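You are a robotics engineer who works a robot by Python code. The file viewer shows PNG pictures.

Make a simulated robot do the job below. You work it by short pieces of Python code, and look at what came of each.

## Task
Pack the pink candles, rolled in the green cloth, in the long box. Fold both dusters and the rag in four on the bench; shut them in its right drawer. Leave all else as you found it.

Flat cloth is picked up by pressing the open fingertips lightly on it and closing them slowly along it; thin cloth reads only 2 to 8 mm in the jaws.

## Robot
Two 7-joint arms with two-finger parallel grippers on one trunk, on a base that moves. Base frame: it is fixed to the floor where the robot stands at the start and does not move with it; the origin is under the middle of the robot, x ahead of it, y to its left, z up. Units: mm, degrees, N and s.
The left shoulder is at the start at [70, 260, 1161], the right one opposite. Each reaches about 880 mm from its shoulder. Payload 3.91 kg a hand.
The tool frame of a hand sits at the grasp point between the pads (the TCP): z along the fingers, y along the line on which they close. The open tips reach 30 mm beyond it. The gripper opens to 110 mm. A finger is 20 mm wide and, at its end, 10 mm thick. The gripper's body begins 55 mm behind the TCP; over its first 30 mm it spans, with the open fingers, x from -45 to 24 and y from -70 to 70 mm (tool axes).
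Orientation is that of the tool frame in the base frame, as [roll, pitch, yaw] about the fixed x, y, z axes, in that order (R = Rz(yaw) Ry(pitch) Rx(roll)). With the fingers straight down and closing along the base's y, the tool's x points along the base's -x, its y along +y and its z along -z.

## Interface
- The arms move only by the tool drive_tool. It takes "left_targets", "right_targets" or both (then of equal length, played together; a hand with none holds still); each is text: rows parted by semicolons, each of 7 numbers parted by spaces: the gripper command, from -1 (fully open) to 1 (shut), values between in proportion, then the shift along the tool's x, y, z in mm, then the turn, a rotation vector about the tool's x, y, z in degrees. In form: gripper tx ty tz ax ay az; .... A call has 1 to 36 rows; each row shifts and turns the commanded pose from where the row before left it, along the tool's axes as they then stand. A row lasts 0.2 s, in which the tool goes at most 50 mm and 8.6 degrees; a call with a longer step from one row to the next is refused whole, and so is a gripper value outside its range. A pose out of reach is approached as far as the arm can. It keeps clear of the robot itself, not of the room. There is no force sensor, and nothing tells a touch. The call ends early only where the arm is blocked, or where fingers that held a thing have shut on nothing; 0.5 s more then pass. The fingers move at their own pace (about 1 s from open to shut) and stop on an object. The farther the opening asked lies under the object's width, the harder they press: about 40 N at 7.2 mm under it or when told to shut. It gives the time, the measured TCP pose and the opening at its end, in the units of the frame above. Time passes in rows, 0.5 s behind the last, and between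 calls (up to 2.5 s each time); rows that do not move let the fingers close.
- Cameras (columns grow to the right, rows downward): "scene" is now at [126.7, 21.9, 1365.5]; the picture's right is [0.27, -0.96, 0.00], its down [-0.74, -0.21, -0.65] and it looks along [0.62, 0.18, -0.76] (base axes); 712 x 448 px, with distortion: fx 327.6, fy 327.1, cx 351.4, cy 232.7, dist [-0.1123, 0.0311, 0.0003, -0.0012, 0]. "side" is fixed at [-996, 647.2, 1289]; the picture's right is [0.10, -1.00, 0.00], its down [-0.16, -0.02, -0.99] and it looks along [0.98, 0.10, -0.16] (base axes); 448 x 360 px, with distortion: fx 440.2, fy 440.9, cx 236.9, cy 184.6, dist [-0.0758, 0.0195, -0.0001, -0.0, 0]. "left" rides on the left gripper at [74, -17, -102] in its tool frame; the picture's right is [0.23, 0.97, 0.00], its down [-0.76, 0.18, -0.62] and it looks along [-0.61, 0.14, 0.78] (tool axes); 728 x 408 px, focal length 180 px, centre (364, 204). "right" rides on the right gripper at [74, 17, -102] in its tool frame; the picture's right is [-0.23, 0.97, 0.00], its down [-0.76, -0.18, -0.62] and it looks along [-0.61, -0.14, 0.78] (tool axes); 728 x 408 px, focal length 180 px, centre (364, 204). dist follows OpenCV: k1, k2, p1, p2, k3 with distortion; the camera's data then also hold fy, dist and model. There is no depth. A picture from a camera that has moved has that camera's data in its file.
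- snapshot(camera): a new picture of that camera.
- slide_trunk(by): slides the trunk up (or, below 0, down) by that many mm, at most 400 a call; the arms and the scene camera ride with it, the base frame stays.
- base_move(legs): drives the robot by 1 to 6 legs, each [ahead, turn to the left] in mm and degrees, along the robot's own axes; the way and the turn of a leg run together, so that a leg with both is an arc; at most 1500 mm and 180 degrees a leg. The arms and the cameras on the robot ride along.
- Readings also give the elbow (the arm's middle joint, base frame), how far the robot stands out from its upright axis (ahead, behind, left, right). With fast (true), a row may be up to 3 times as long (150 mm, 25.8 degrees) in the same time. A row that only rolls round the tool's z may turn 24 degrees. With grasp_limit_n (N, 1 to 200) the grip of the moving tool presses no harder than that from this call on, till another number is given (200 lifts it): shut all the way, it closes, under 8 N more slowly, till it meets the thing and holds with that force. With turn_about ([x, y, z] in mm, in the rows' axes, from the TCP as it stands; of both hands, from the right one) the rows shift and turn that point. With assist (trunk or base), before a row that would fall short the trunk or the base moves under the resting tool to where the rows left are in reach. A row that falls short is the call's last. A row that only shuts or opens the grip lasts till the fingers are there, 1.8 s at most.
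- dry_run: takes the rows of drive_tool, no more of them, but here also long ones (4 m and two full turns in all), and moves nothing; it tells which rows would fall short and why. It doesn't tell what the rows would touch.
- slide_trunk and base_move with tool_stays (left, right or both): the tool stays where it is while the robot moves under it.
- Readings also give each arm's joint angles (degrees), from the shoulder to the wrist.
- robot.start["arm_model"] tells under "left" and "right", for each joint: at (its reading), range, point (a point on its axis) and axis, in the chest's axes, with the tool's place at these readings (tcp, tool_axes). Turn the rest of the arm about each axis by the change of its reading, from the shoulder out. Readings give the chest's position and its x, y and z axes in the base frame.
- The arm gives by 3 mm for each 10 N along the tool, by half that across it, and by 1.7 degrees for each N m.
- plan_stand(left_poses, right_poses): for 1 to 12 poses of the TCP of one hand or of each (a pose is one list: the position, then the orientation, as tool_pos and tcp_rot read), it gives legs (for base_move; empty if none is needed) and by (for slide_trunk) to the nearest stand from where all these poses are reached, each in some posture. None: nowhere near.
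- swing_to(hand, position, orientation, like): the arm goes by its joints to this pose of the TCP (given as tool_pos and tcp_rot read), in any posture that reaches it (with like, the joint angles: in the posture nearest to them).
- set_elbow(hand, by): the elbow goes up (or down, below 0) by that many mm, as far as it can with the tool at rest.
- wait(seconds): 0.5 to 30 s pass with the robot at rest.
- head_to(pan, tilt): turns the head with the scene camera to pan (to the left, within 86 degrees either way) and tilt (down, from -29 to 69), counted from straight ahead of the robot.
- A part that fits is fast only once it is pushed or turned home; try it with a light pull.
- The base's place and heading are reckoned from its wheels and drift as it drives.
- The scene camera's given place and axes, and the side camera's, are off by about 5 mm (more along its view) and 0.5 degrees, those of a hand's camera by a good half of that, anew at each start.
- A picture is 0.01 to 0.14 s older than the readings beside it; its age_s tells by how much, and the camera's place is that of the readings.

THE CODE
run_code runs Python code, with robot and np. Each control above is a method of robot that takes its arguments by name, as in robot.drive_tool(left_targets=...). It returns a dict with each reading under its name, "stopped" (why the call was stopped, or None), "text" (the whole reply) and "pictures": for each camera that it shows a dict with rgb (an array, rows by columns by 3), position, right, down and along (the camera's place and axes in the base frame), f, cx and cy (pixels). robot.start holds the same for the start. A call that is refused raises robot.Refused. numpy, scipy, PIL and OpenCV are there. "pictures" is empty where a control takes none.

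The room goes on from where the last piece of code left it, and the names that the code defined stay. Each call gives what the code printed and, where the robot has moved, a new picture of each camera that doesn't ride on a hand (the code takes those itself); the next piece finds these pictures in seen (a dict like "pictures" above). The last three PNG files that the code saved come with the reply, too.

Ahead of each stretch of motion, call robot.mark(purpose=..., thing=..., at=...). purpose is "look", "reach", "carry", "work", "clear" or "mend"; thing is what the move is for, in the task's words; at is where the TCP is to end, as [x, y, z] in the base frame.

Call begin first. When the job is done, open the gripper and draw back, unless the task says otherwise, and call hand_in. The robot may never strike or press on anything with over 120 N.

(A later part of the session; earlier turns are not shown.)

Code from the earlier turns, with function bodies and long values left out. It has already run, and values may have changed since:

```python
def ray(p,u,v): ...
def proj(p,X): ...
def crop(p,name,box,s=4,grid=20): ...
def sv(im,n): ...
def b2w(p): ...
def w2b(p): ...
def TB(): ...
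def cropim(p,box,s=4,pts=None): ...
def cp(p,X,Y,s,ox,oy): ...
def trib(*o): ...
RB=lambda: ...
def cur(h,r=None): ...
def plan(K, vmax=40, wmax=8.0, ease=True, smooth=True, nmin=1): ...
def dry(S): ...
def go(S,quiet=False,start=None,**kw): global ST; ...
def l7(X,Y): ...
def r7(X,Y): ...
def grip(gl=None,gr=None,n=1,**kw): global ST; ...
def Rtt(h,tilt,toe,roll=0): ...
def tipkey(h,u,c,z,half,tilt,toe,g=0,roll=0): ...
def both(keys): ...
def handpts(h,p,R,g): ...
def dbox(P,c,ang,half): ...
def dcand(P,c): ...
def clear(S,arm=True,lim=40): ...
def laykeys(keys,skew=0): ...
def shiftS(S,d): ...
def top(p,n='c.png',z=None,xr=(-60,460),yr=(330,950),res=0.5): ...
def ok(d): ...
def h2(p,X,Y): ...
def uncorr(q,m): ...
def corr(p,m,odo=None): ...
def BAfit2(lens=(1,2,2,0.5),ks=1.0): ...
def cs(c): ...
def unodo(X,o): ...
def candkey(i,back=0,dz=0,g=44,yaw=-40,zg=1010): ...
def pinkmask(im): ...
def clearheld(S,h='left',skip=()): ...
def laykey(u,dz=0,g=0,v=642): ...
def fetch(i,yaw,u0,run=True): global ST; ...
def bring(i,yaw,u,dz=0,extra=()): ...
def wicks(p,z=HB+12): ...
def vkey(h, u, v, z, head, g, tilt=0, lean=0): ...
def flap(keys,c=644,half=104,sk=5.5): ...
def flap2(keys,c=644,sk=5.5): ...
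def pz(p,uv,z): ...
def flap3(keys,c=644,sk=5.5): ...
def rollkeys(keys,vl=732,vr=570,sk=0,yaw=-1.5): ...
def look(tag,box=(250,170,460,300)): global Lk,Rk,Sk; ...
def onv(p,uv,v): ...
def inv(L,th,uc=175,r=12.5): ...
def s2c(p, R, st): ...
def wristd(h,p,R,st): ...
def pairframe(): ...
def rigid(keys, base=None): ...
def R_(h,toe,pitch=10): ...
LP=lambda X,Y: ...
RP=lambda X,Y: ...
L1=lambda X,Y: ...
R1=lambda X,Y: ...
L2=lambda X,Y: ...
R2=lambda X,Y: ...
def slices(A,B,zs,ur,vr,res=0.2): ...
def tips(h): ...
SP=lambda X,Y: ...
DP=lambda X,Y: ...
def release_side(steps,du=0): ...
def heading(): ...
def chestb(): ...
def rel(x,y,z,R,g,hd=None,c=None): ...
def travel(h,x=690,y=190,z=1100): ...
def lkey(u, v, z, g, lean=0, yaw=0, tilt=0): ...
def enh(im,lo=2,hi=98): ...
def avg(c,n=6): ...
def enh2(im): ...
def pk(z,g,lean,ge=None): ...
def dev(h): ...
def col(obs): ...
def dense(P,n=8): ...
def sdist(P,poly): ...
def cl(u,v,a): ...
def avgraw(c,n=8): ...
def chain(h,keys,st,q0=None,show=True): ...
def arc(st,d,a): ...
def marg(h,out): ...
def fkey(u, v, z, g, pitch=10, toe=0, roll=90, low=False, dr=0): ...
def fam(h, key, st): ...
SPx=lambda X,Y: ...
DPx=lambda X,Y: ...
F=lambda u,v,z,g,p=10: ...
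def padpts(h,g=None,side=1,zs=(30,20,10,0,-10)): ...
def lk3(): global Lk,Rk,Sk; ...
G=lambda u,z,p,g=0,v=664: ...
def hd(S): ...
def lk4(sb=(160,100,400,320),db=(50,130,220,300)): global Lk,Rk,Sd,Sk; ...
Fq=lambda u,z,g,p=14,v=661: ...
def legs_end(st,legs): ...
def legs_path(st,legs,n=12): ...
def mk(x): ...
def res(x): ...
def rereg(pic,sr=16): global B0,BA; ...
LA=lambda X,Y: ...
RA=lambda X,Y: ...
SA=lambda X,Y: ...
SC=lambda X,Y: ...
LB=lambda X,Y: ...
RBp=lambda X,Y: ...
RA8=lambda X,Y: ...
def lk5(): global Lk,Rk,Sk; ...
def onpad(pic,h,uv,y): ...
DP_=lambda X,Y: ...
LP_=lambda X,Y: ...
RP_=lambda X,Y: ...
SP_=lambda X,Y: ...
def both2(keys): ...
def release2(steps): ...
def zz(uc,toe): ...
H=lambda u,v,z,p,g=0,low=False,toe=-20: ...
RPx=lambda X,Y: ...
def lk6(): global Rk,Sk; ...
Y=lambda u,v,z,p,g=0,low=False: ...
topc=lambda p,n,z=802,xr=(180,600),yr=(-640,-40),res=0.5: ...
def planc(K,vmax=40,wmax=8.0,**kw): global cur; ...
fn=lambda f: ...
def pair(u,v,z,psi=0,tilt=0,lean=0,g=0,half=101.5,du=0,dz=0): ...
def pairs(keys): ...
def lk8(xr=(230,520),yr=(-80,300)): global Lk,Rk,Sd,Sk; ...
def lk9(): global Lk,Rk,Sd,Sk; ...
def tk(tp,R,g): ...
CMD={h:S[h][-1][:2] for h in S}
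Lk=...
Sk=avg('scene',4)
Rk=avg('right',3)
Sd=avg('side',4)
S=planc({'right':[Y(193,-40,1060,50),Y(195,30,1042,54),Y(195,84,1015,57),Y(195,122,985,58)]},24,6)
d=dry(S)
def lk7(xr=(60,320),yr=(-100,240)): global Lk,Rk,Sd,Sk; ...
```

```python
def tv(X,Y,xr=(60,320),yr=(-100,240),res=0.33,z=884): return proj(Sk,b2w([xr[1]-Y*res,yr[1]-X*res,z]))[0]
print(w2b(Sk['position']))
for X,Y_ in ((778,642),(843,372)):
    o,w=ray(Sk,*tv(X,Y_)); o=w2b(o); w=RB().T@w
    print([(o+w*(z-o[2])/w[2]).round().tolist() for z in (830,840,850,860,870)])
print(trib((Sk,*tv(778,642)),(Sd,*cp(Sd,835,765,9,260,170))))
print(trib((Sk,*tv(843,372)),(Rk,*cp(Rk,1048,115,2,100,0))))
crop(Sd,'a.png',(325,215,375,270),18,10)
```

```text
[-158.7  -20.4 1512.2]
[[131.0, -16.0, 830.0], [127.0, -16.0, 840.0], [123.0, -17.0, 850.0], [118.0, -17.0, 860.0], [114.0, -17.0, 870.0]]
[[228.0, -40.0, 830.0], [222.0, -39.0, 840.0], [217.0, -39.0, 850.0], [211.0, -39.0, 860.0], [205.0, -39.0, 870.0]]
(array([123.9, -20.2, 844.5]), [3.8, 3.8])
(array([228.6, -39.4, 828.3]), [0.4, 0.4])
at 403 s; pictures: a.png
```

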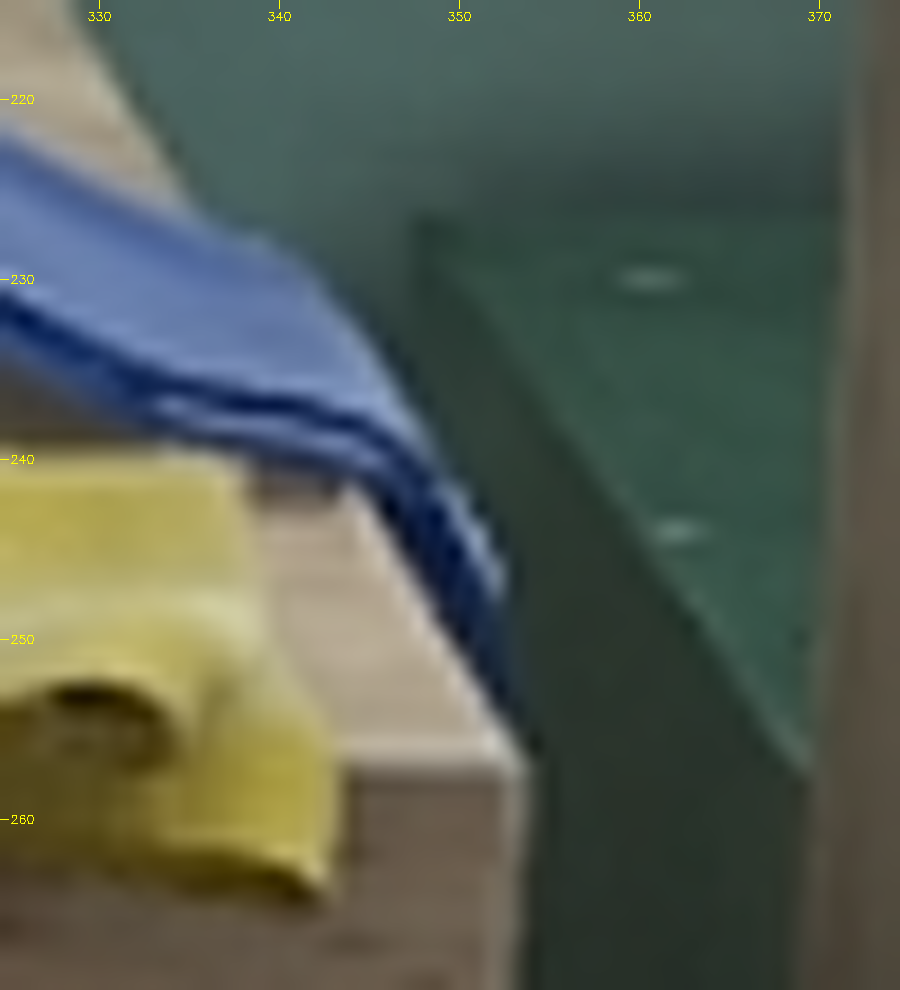

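```python
S=planc({'right':[Y(195,142,985,56),Y(195,157,984,53),Y(195,155,968,52),Y(195,143,956,53)]},15,5); d=dry(S); clear(S); hd({'left':[(*cur('left'),70)]*len(S['right']),'right':S['right']})
if ok(d['text']):
    go(S,start=CMD); CMD['right']=S['right'][-1][:2]; lk7()
```

```text
6 rows: every row is in reach
right {} ikerr 0.0 qmin [  94.    0. -122.  104.  -32.  -26.   13.] qmax [  99.    2. -120.  107.  -25.  -23.   19.]
hand-hand [139, 127, 119, 121, 128, 133]
left [ 234.7  315.4 1015.1] z [  -0.   -0. -100.] x [10. 99. -0.] gap 68.9 q [ 102.   33. -117.   95.  -68.    8.   48.] elb [  64.  460. 1362.]
right [187.5 125.4 979.9] z [ 23.  59. -78.] x [ 97. -13.  18.] gap 4.6 q [  94.    1. -122.  105.  -24.  -27.   13.] elb [ 200. -218. 1319.]
t 404.1 stopped None chest [-275.1  -31.1 1308.8]
at 404 s; pictures: scene, side, a.png, b.png, c.png
```

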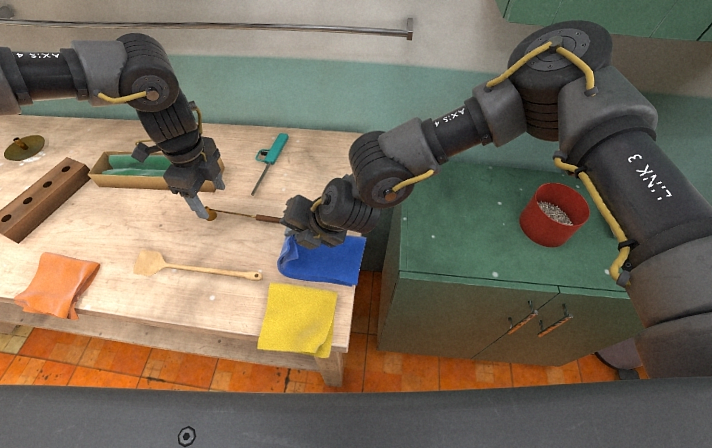

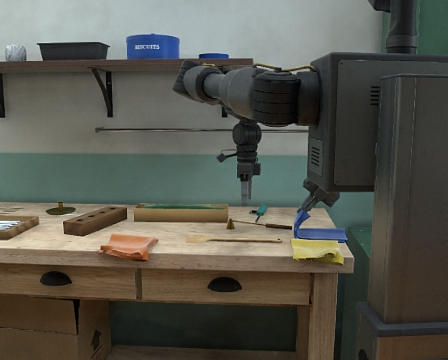

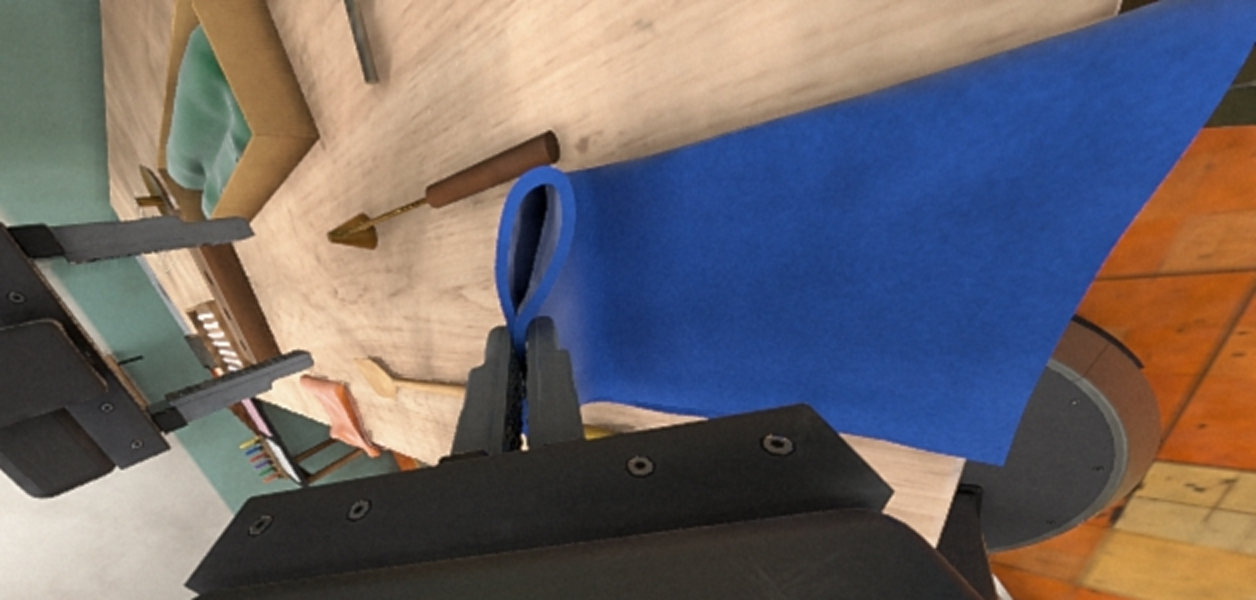

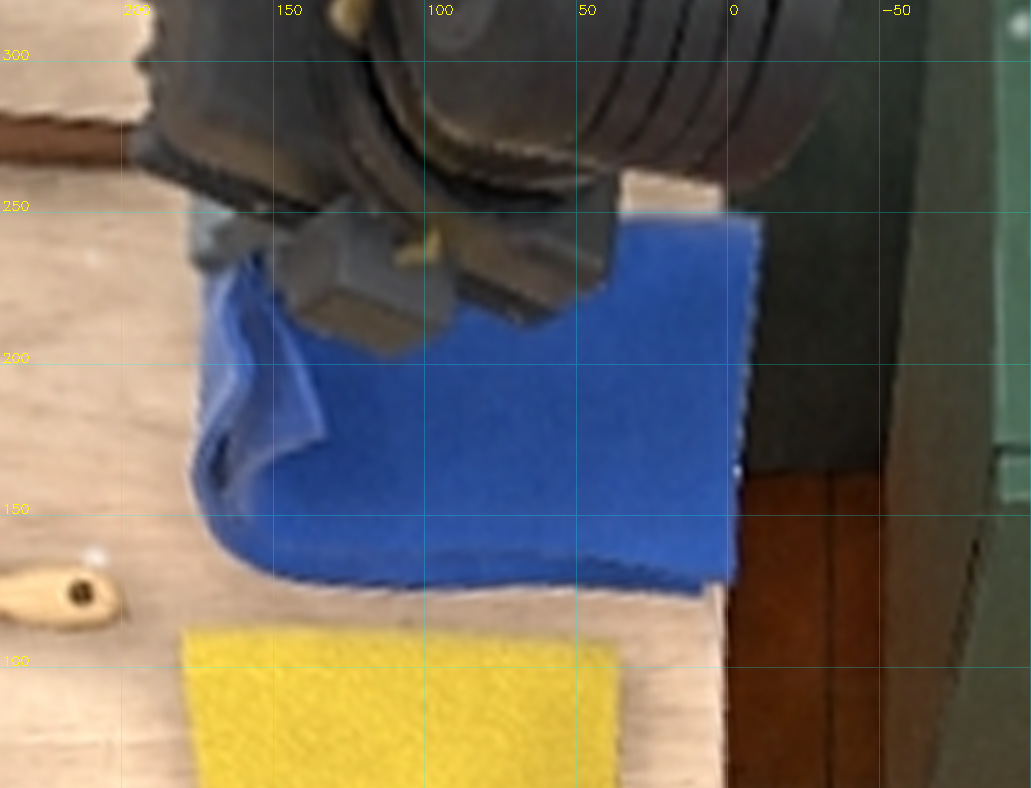

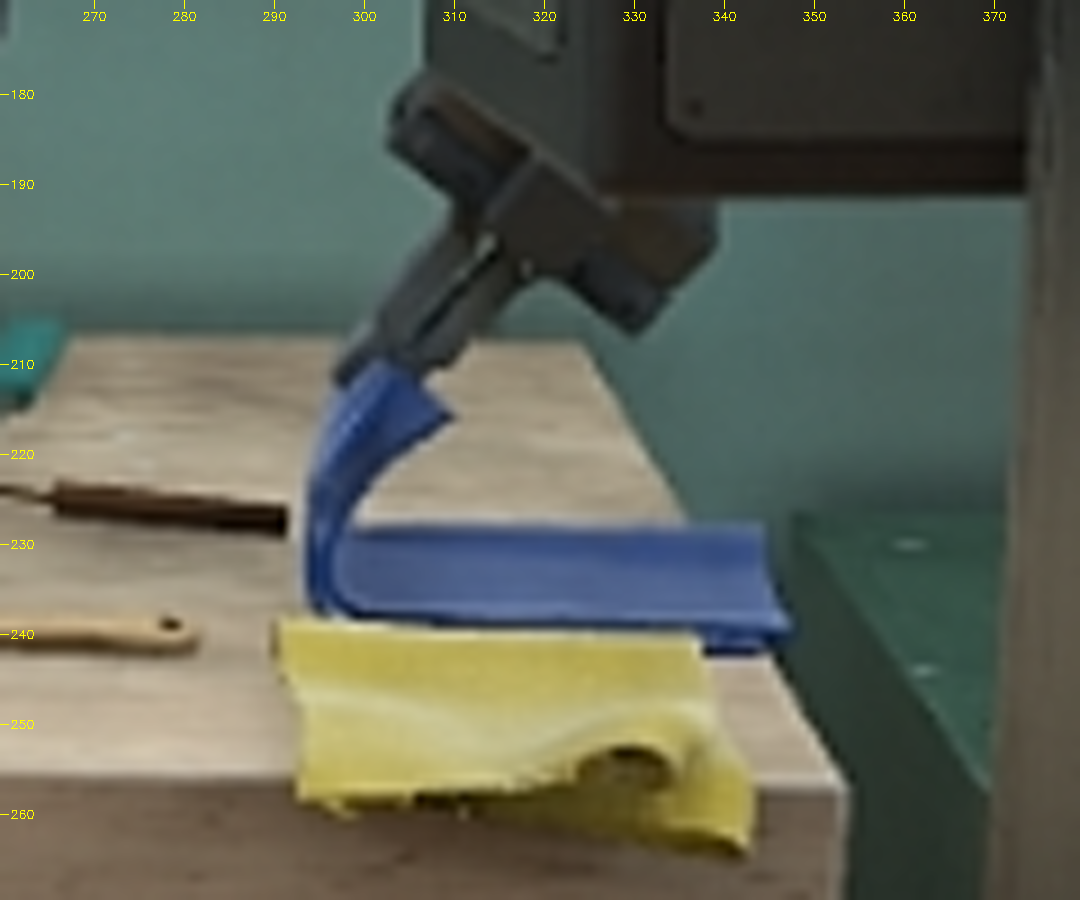

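```python
S=planc({'right':[Y(194,124,970,46),Y(192,92,977,34),Y(190,58,960,20),Y(189,38,943,12),Y(188,24,925,8)]},20,7); d=dry(S); clear(S)
if ok(d['text']):
    go(S,start=CMD); CMD['right']=S['right'][-1][:2]; lk7()
```

```text
10 rows: every row is in reach
right {'bench': (30.7, 9)} ikerr 0.0 qmin [  60.    4. -124.  101.  -21.  -30.  -36.] qmax [  94.   33. -123.  115.   36.    3.   10.]
left [ 234.6  315.4 1015. ] z [  -0.   -0. -100.] x [10. 99. -0.] gap 68.9 q [ 102.   33. -117.   95.  -68.    8.   48.] elb [  65.  460. 1362.]
right [180.4  -5.1 929.6] z [ 22.  97. -14.] x [ 98. -22.   3.] gap 4.8 q [  58.   34. -121.  102.   33.    4.  -38.] elb [ 117. -438. 1123.]
t 406.6 stopped None chest [-275.3  -31.3 1309.7]
at 407 s; pictures: scene, side, a.png, b.png, c.png
```

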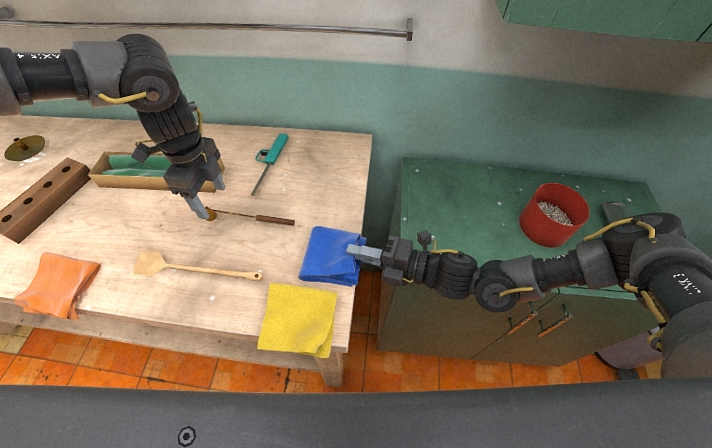

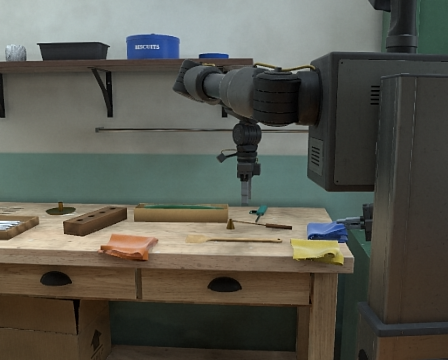

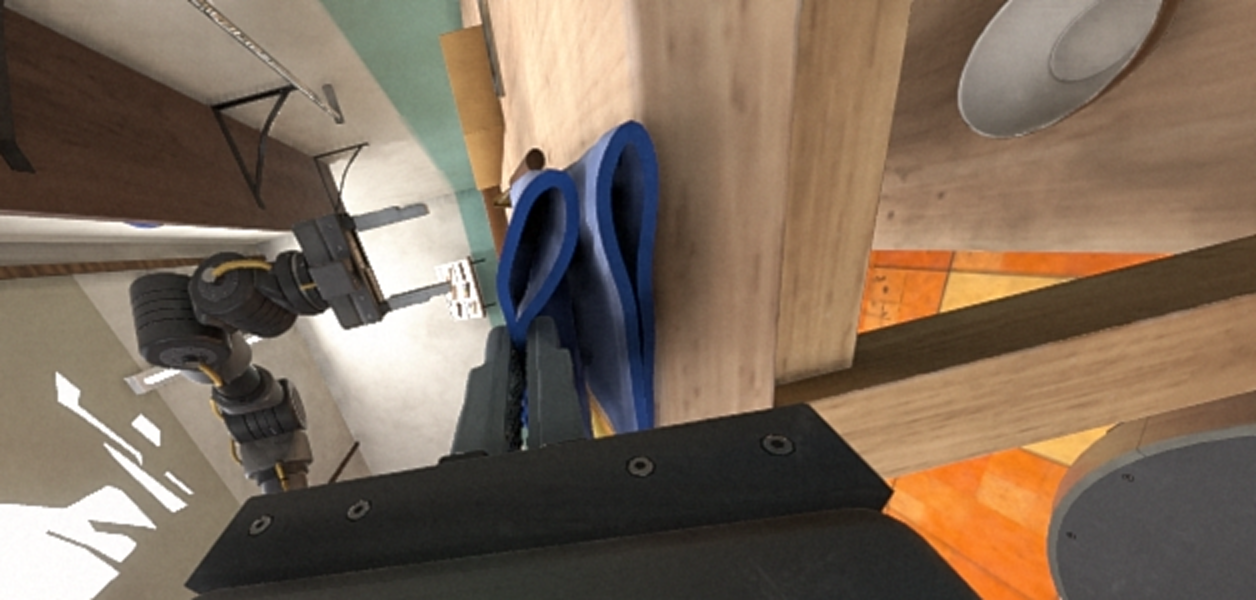

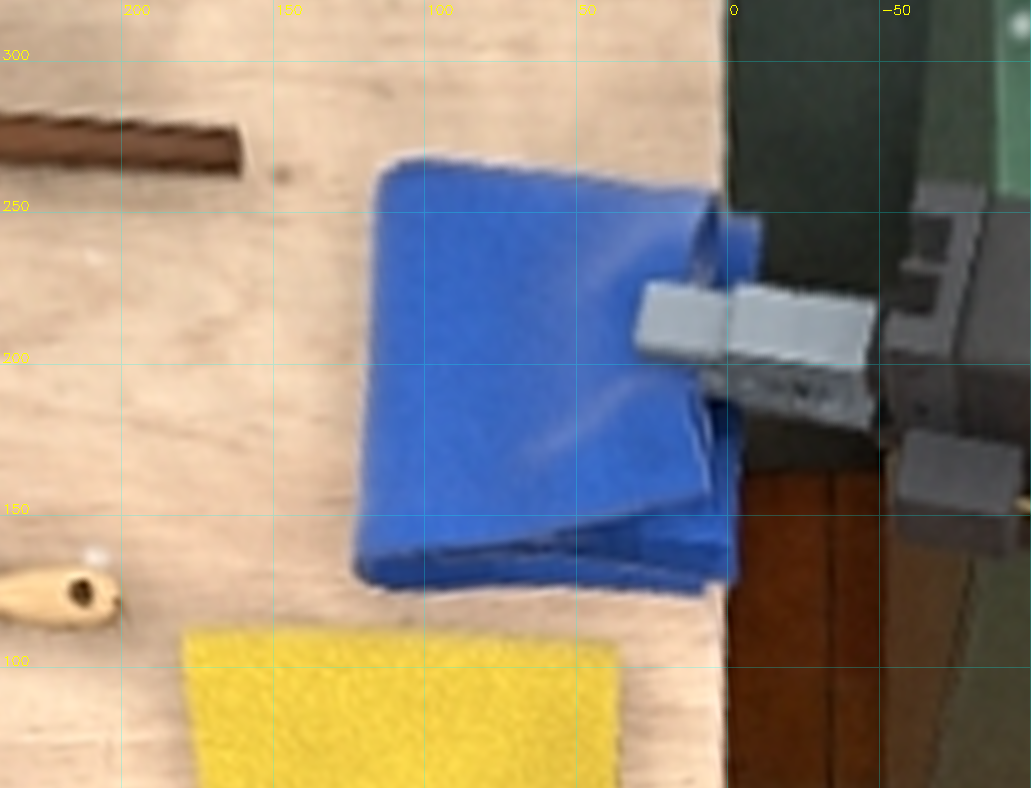

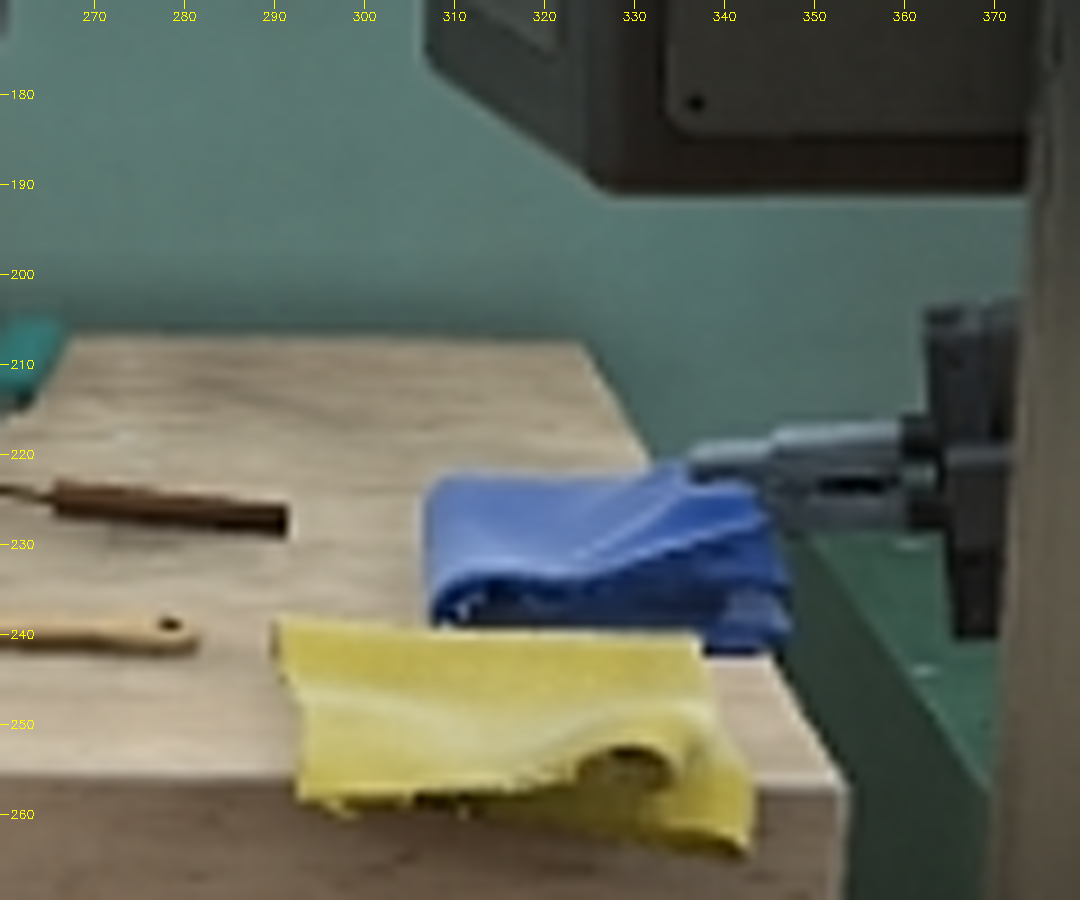

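```python
SL=plan({'left':[lkey(205,190,972,70,0,87),lkey(187,78,945,66,0,90),lkey(185,68,918,66,0,90)]},34,8)['left']
SL+=[lkey(185,67,z,66,0,90) for z in (906,897,892,890)]
SR=planc({'right':[Y(188,17,912,8),Y(188,12,903,10)]},6,3)['right']; SR=SR+[SR[-1]]*(len(SL)-len(SR))
S={'left':SL,'right':SR}; d=dry(S); clear(S); hd(S)
if ok(d['text']):
    go(S,start={'right':CMD['right']}); CMD={h:S[h][-1][:2] for h in S}; dev('left'); dev('right'); lk7(); sv(cropim(Rk,(260,0,500,230),5),'a.png')
```

```text
14 rows: every row is in reach
left {'bench': (10.1, 13)} ikerr 0.0 qmin [  88.    3. -116.   94.  -70.   -4.   51.] qmax [ 101.   32. -110.  103.  -67.    7.   85.]
right {'bench': (12.3, 13)} ikerr 0.0 qmin [  57.   34. -121.   99.   33.    4.  -38.] qmax [  58.   35. -121.  101.   34.    5.  -37.]
hand-hand [269, 244, 217, 191, 165, 137, 108, 80, 55, 50, 49, 49, 49, 49]
left [184.5  66.8 922.7] z [   0.    1. -100.] x [  0. 100.   1.] gap 65.8 q [  88.    3. -113.   94.  -67.   -3.   83.] elb [ 139.  274. 1283.]
right [180.2 -16.7 909. ] z [ 23.  96. -16.] x [ 97. -22.   4.] gap 4.8 q [  57.   35. -121.  100.   33.    4.  -38.] elb [ 112. -443. 1116.]
t 410.2 stopped None chest [-275.9  -31.3 1305.5]
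left dpos [-0.5 -0.2  2.7] drot(bench axes) [ 0.3 -0.  -0.2] tip [184.5  66.9 892.7] gap 65.8
right dpos [-1.   0.1  0.9] drot(bench axes) [ 0.2 -0.  -0.1] tip [187.   12.1 904.1] gap 4.8
at 410 s; pictures: scene, side, b.png, c.png, a.png
```

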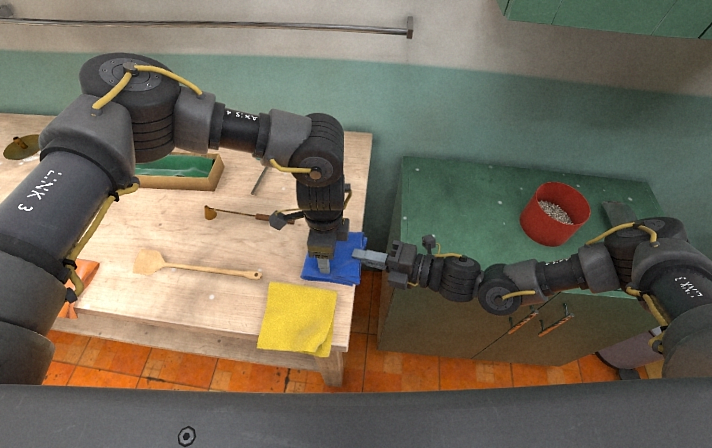

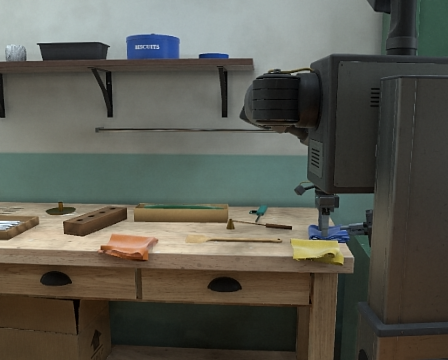

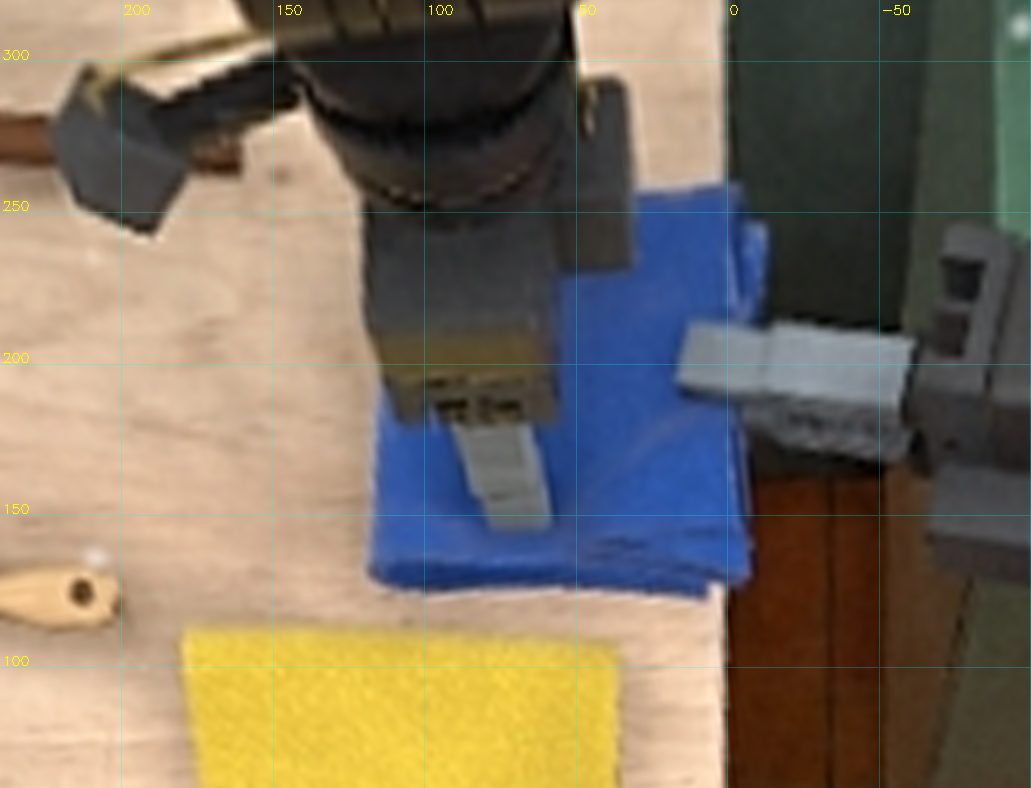

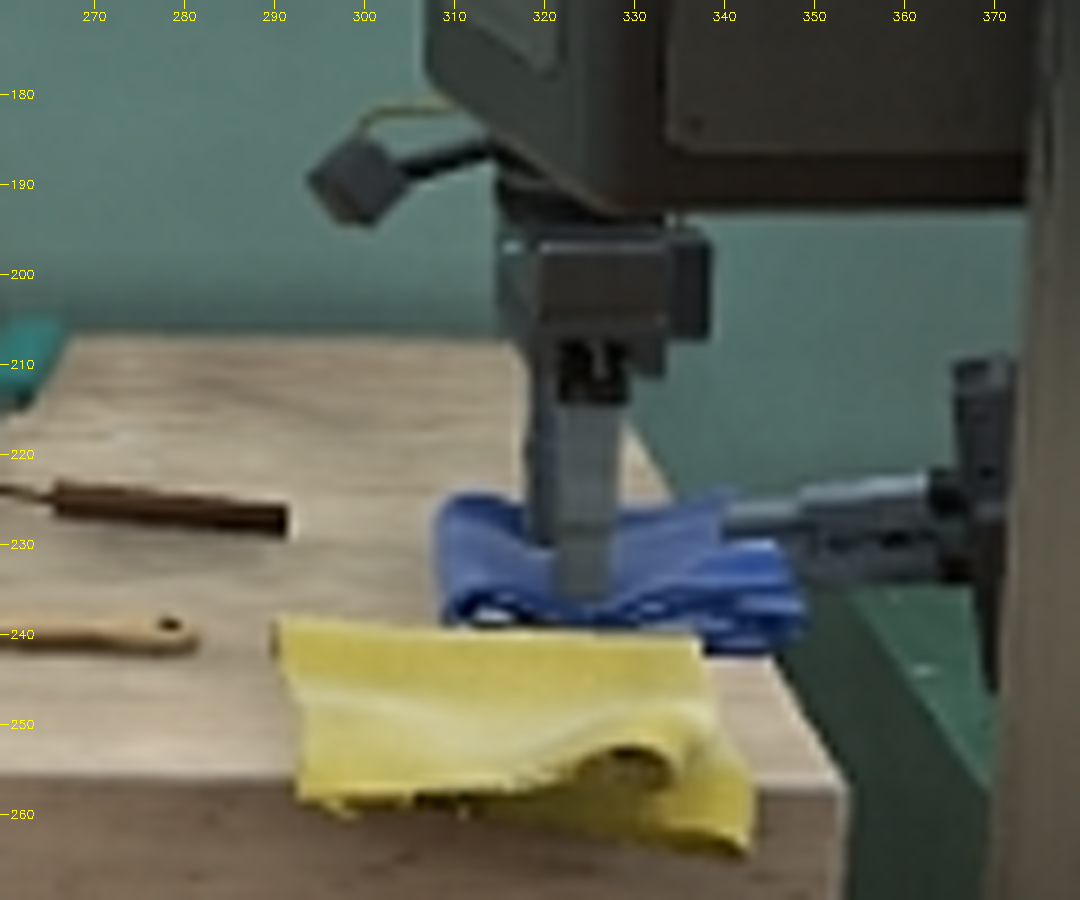

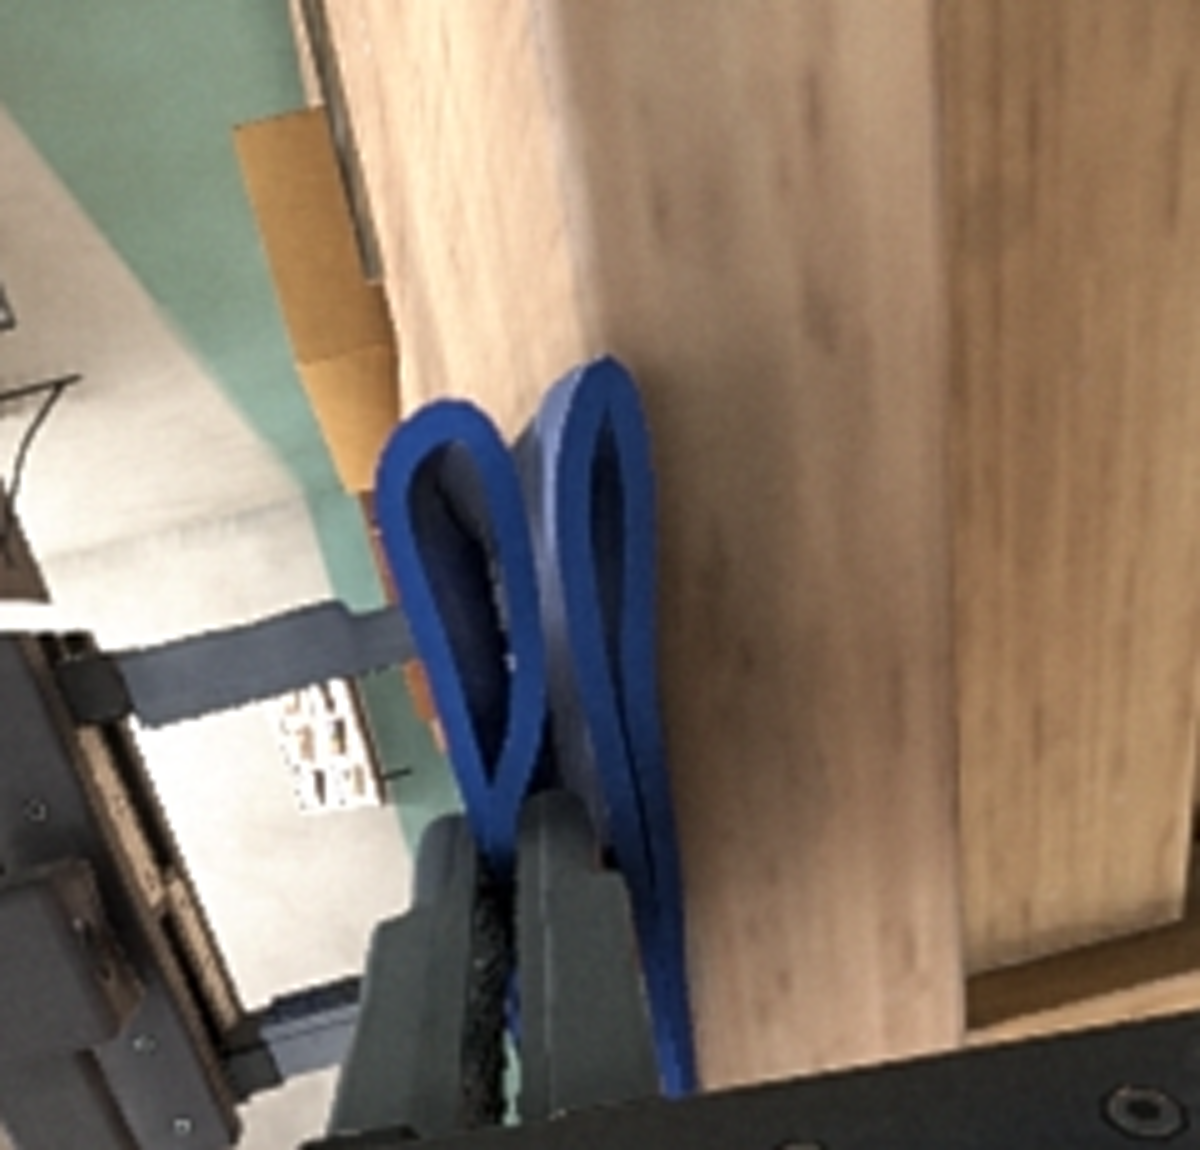

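```python
SR=[Y(188,12,901,10,10,True),Y(188,12,900.5,10,16,True),Y(188,9,901,10,20,True),Y(187,-2,902,10,22,True),Y(185,-20,903,10,26,True),Y(184,-42,900,10,32,True),Y(184,-52,888,10,40,True),Y(185,-54,874,10,46,True),Y(186,-52,863,10,50,True),Y(186,-48,858,10,50,True)]
SL=[lkey(185,67,890.3,66,0,90)]*6+[lkey(185,v,890.3,66,0,90) for v in (63,57,51,48)]
SL+=[lkey(185,48,900,66,0,90),lkey(185,52,920,66,0,90),lkey(184,68,948,64,0,88),lkey(182,90,970,62,0,85)]
SR+=[SR[-1]]*(len(SL)-len(SR))
S={'left':SL,'right':SR}; d=dry(S); clear(S); hd(S)
if ok(d['text']):
    robot.mark(purpose='clear',thing='blue rag',at=b2w(SR[-1][0]).tolist())
    go(S,start=CMD); CMD={h:S[h][-1][:2] for h in S}; lk7(); sv(cropim(Rk,(260,0,500,230),5),'a.png')
```

```text
14 rows: every row is in reach
left {'bench': (10.4, 0)} ikerr 0.0 qmin [  88.    1. -113.   92.  -71.   -3.   82.] qmax [  97.    8. -109.  103.  -67.    3.   86.]
right {'bench': (10.4, 1), 'cab': (37.9, 13)} ikerr 0.0 qmin [  55.   35. -123.   98.   32.    4.  -39.] qmax [  59.   43. -121.  104.   35.   12.  -38.]
hand-hand [48, 45, 42, 46, 50, 65, 71, 72, 71, 70, 77, 81, 103, 129]
left [181.3  89.3 999.5] z [   1.    0. -100.] x [  9. 100.   0.] gap 61.8 q [  99.    8. -112.  104.  -68.    3.   84.] elb [ 133.  303. 1354.]
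right [178.9 -72.4 888.3] z [ 22.  96. -17.] x [ 97. -22.   4.] gap 50.6 q [  55.   41. -123.   98.   35.   12.  -38.] elb [  92. -476. 1119.]
t 413.6 stopped None chest [-274.7  -31.8 1305.8]
at 414 s; pictures: scene, side, b.png, c.png, a.png
```

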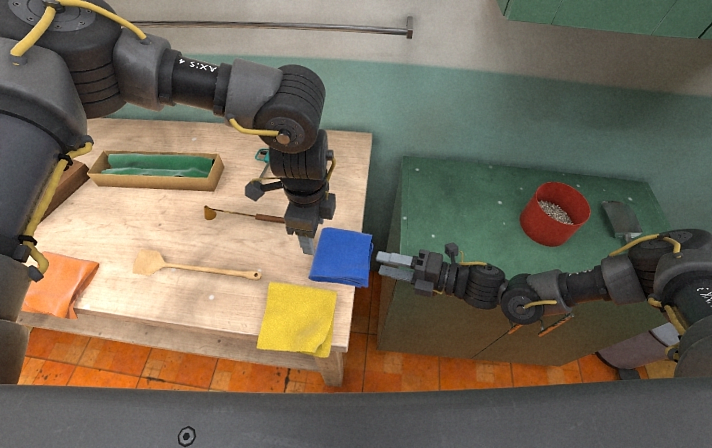

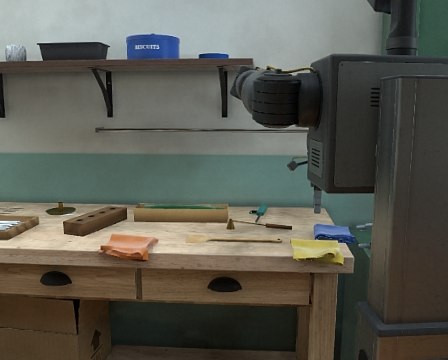

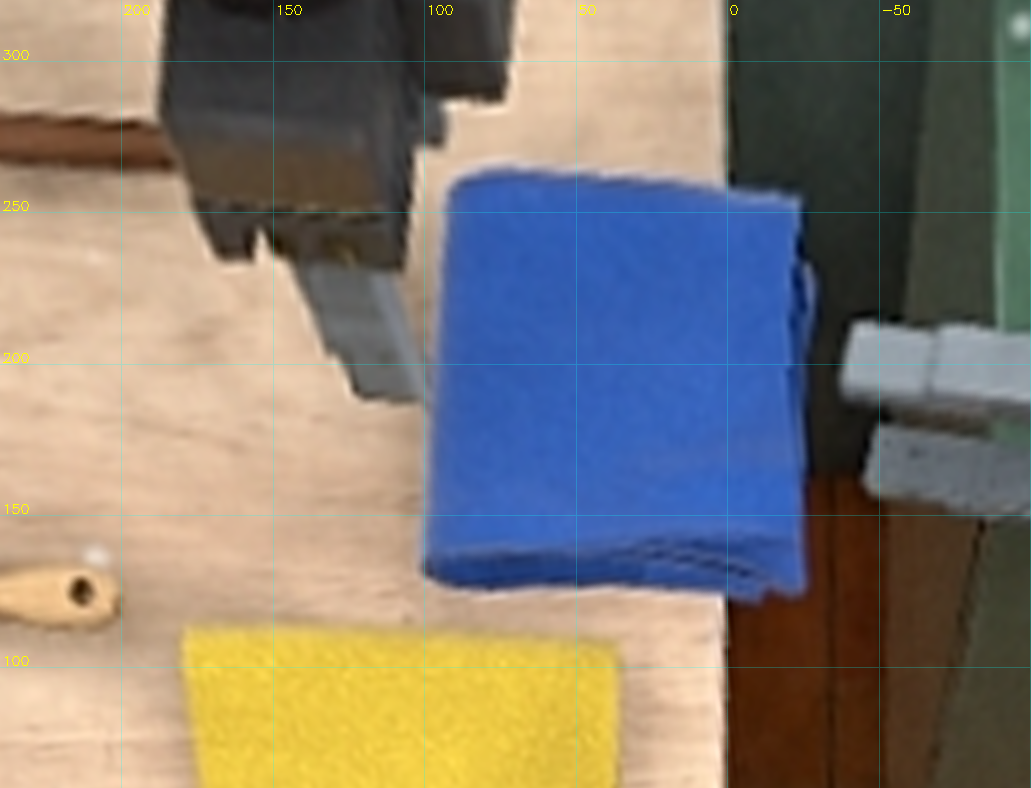

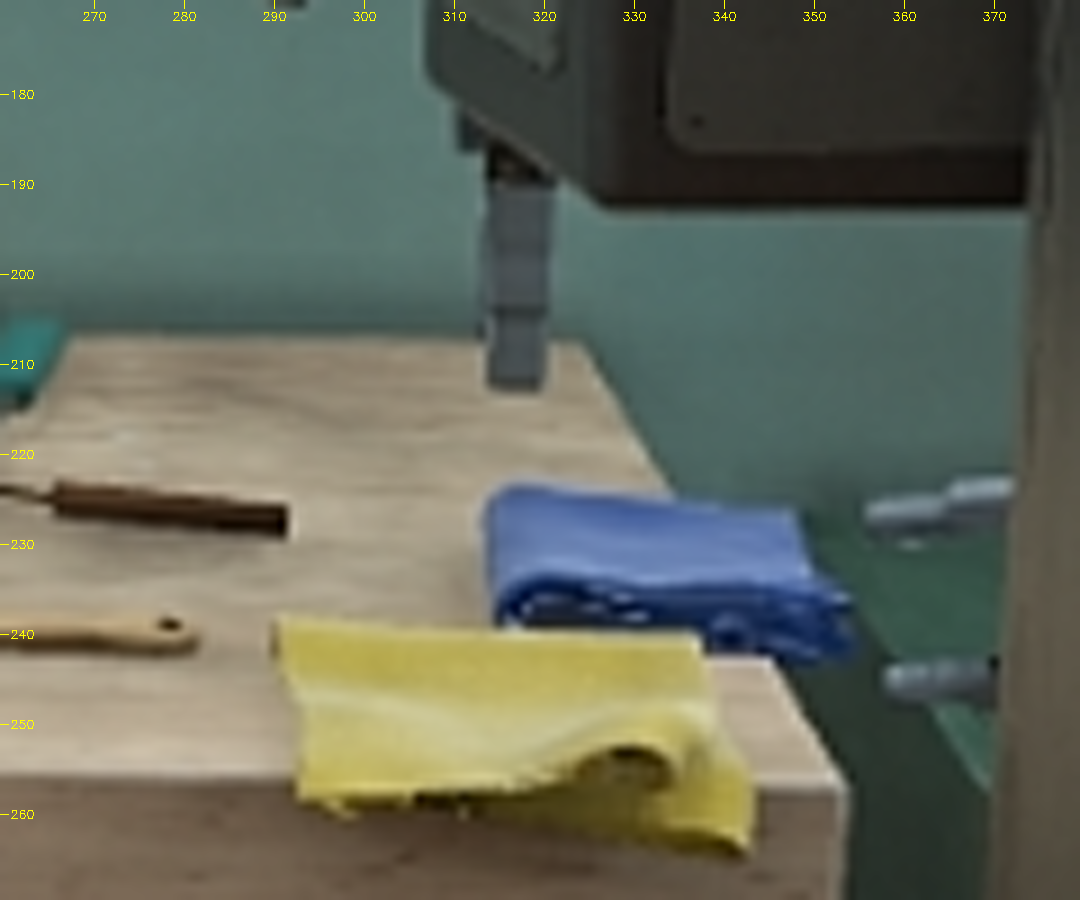

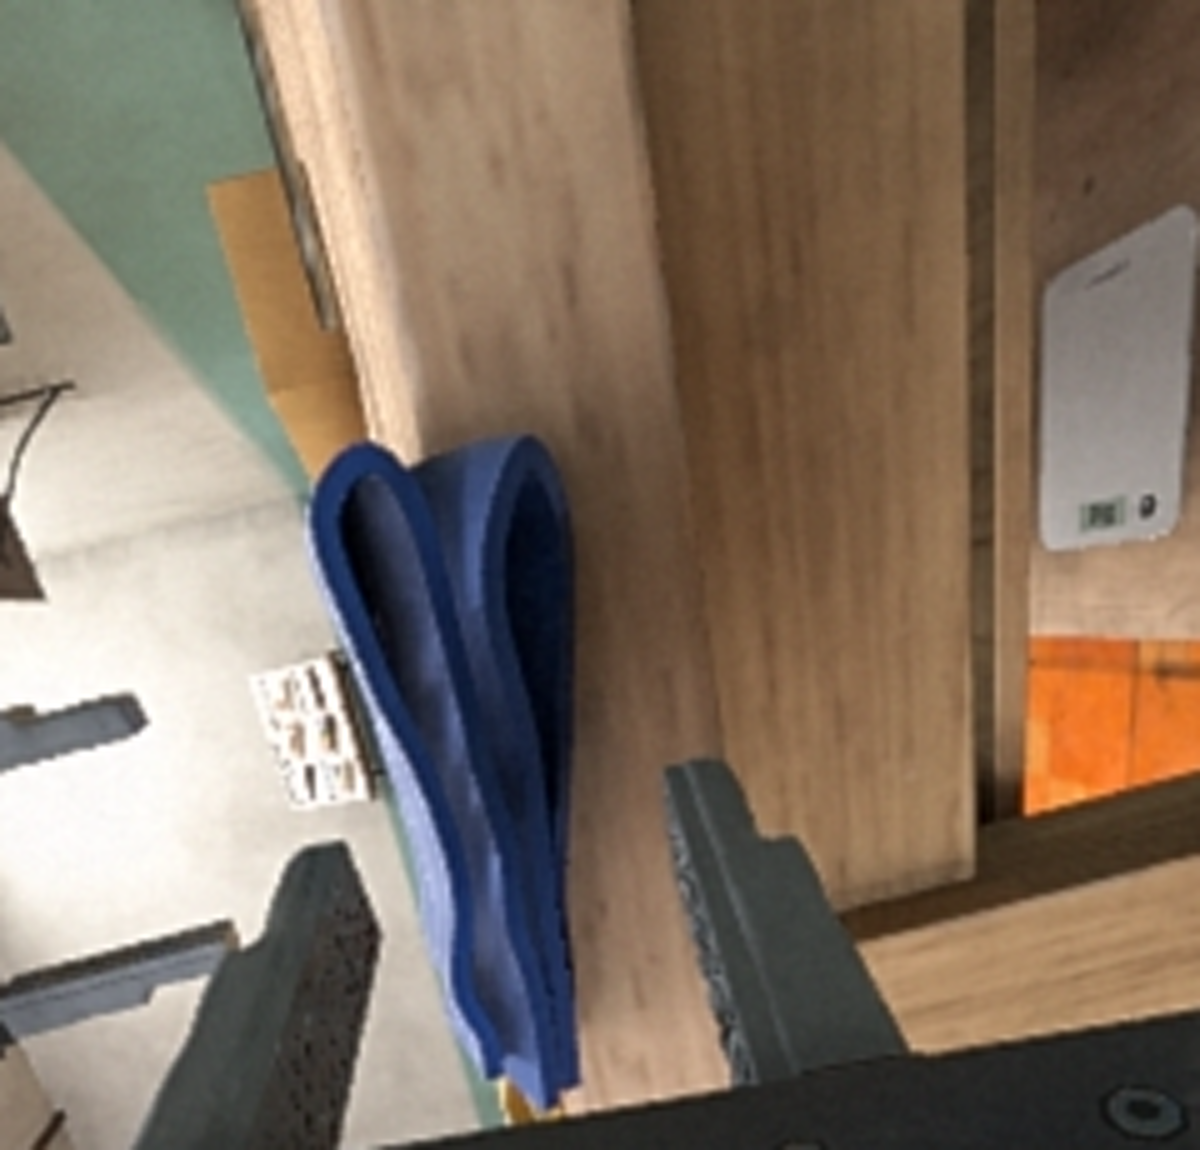

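```python
Sd=avg('side',12); crop(Sd,'a.png',(125,245,360,325),6,10); crop(Sd,'b.png',(195,262,255,310),22,5)
def onu(p,uv,u):
    o,w=ray(p,*uv); o=w2b(o); w=RB().T@w; return (o+w*(u-o[0])/w[0]).round(0)
for n,uv in {'slab top':(225,254.5),'slab bot':(225,269.5)}.items(): print(n,onu(Sd,uv,-2))
print(w2b(Sd['position']))
```

```text
slab top [ -2. 358. 878.]
slab bot [ -2. 358. 834.]
[-1183.    255.4  1285.1]
at 414 s; pictures: a.png, b.png
```

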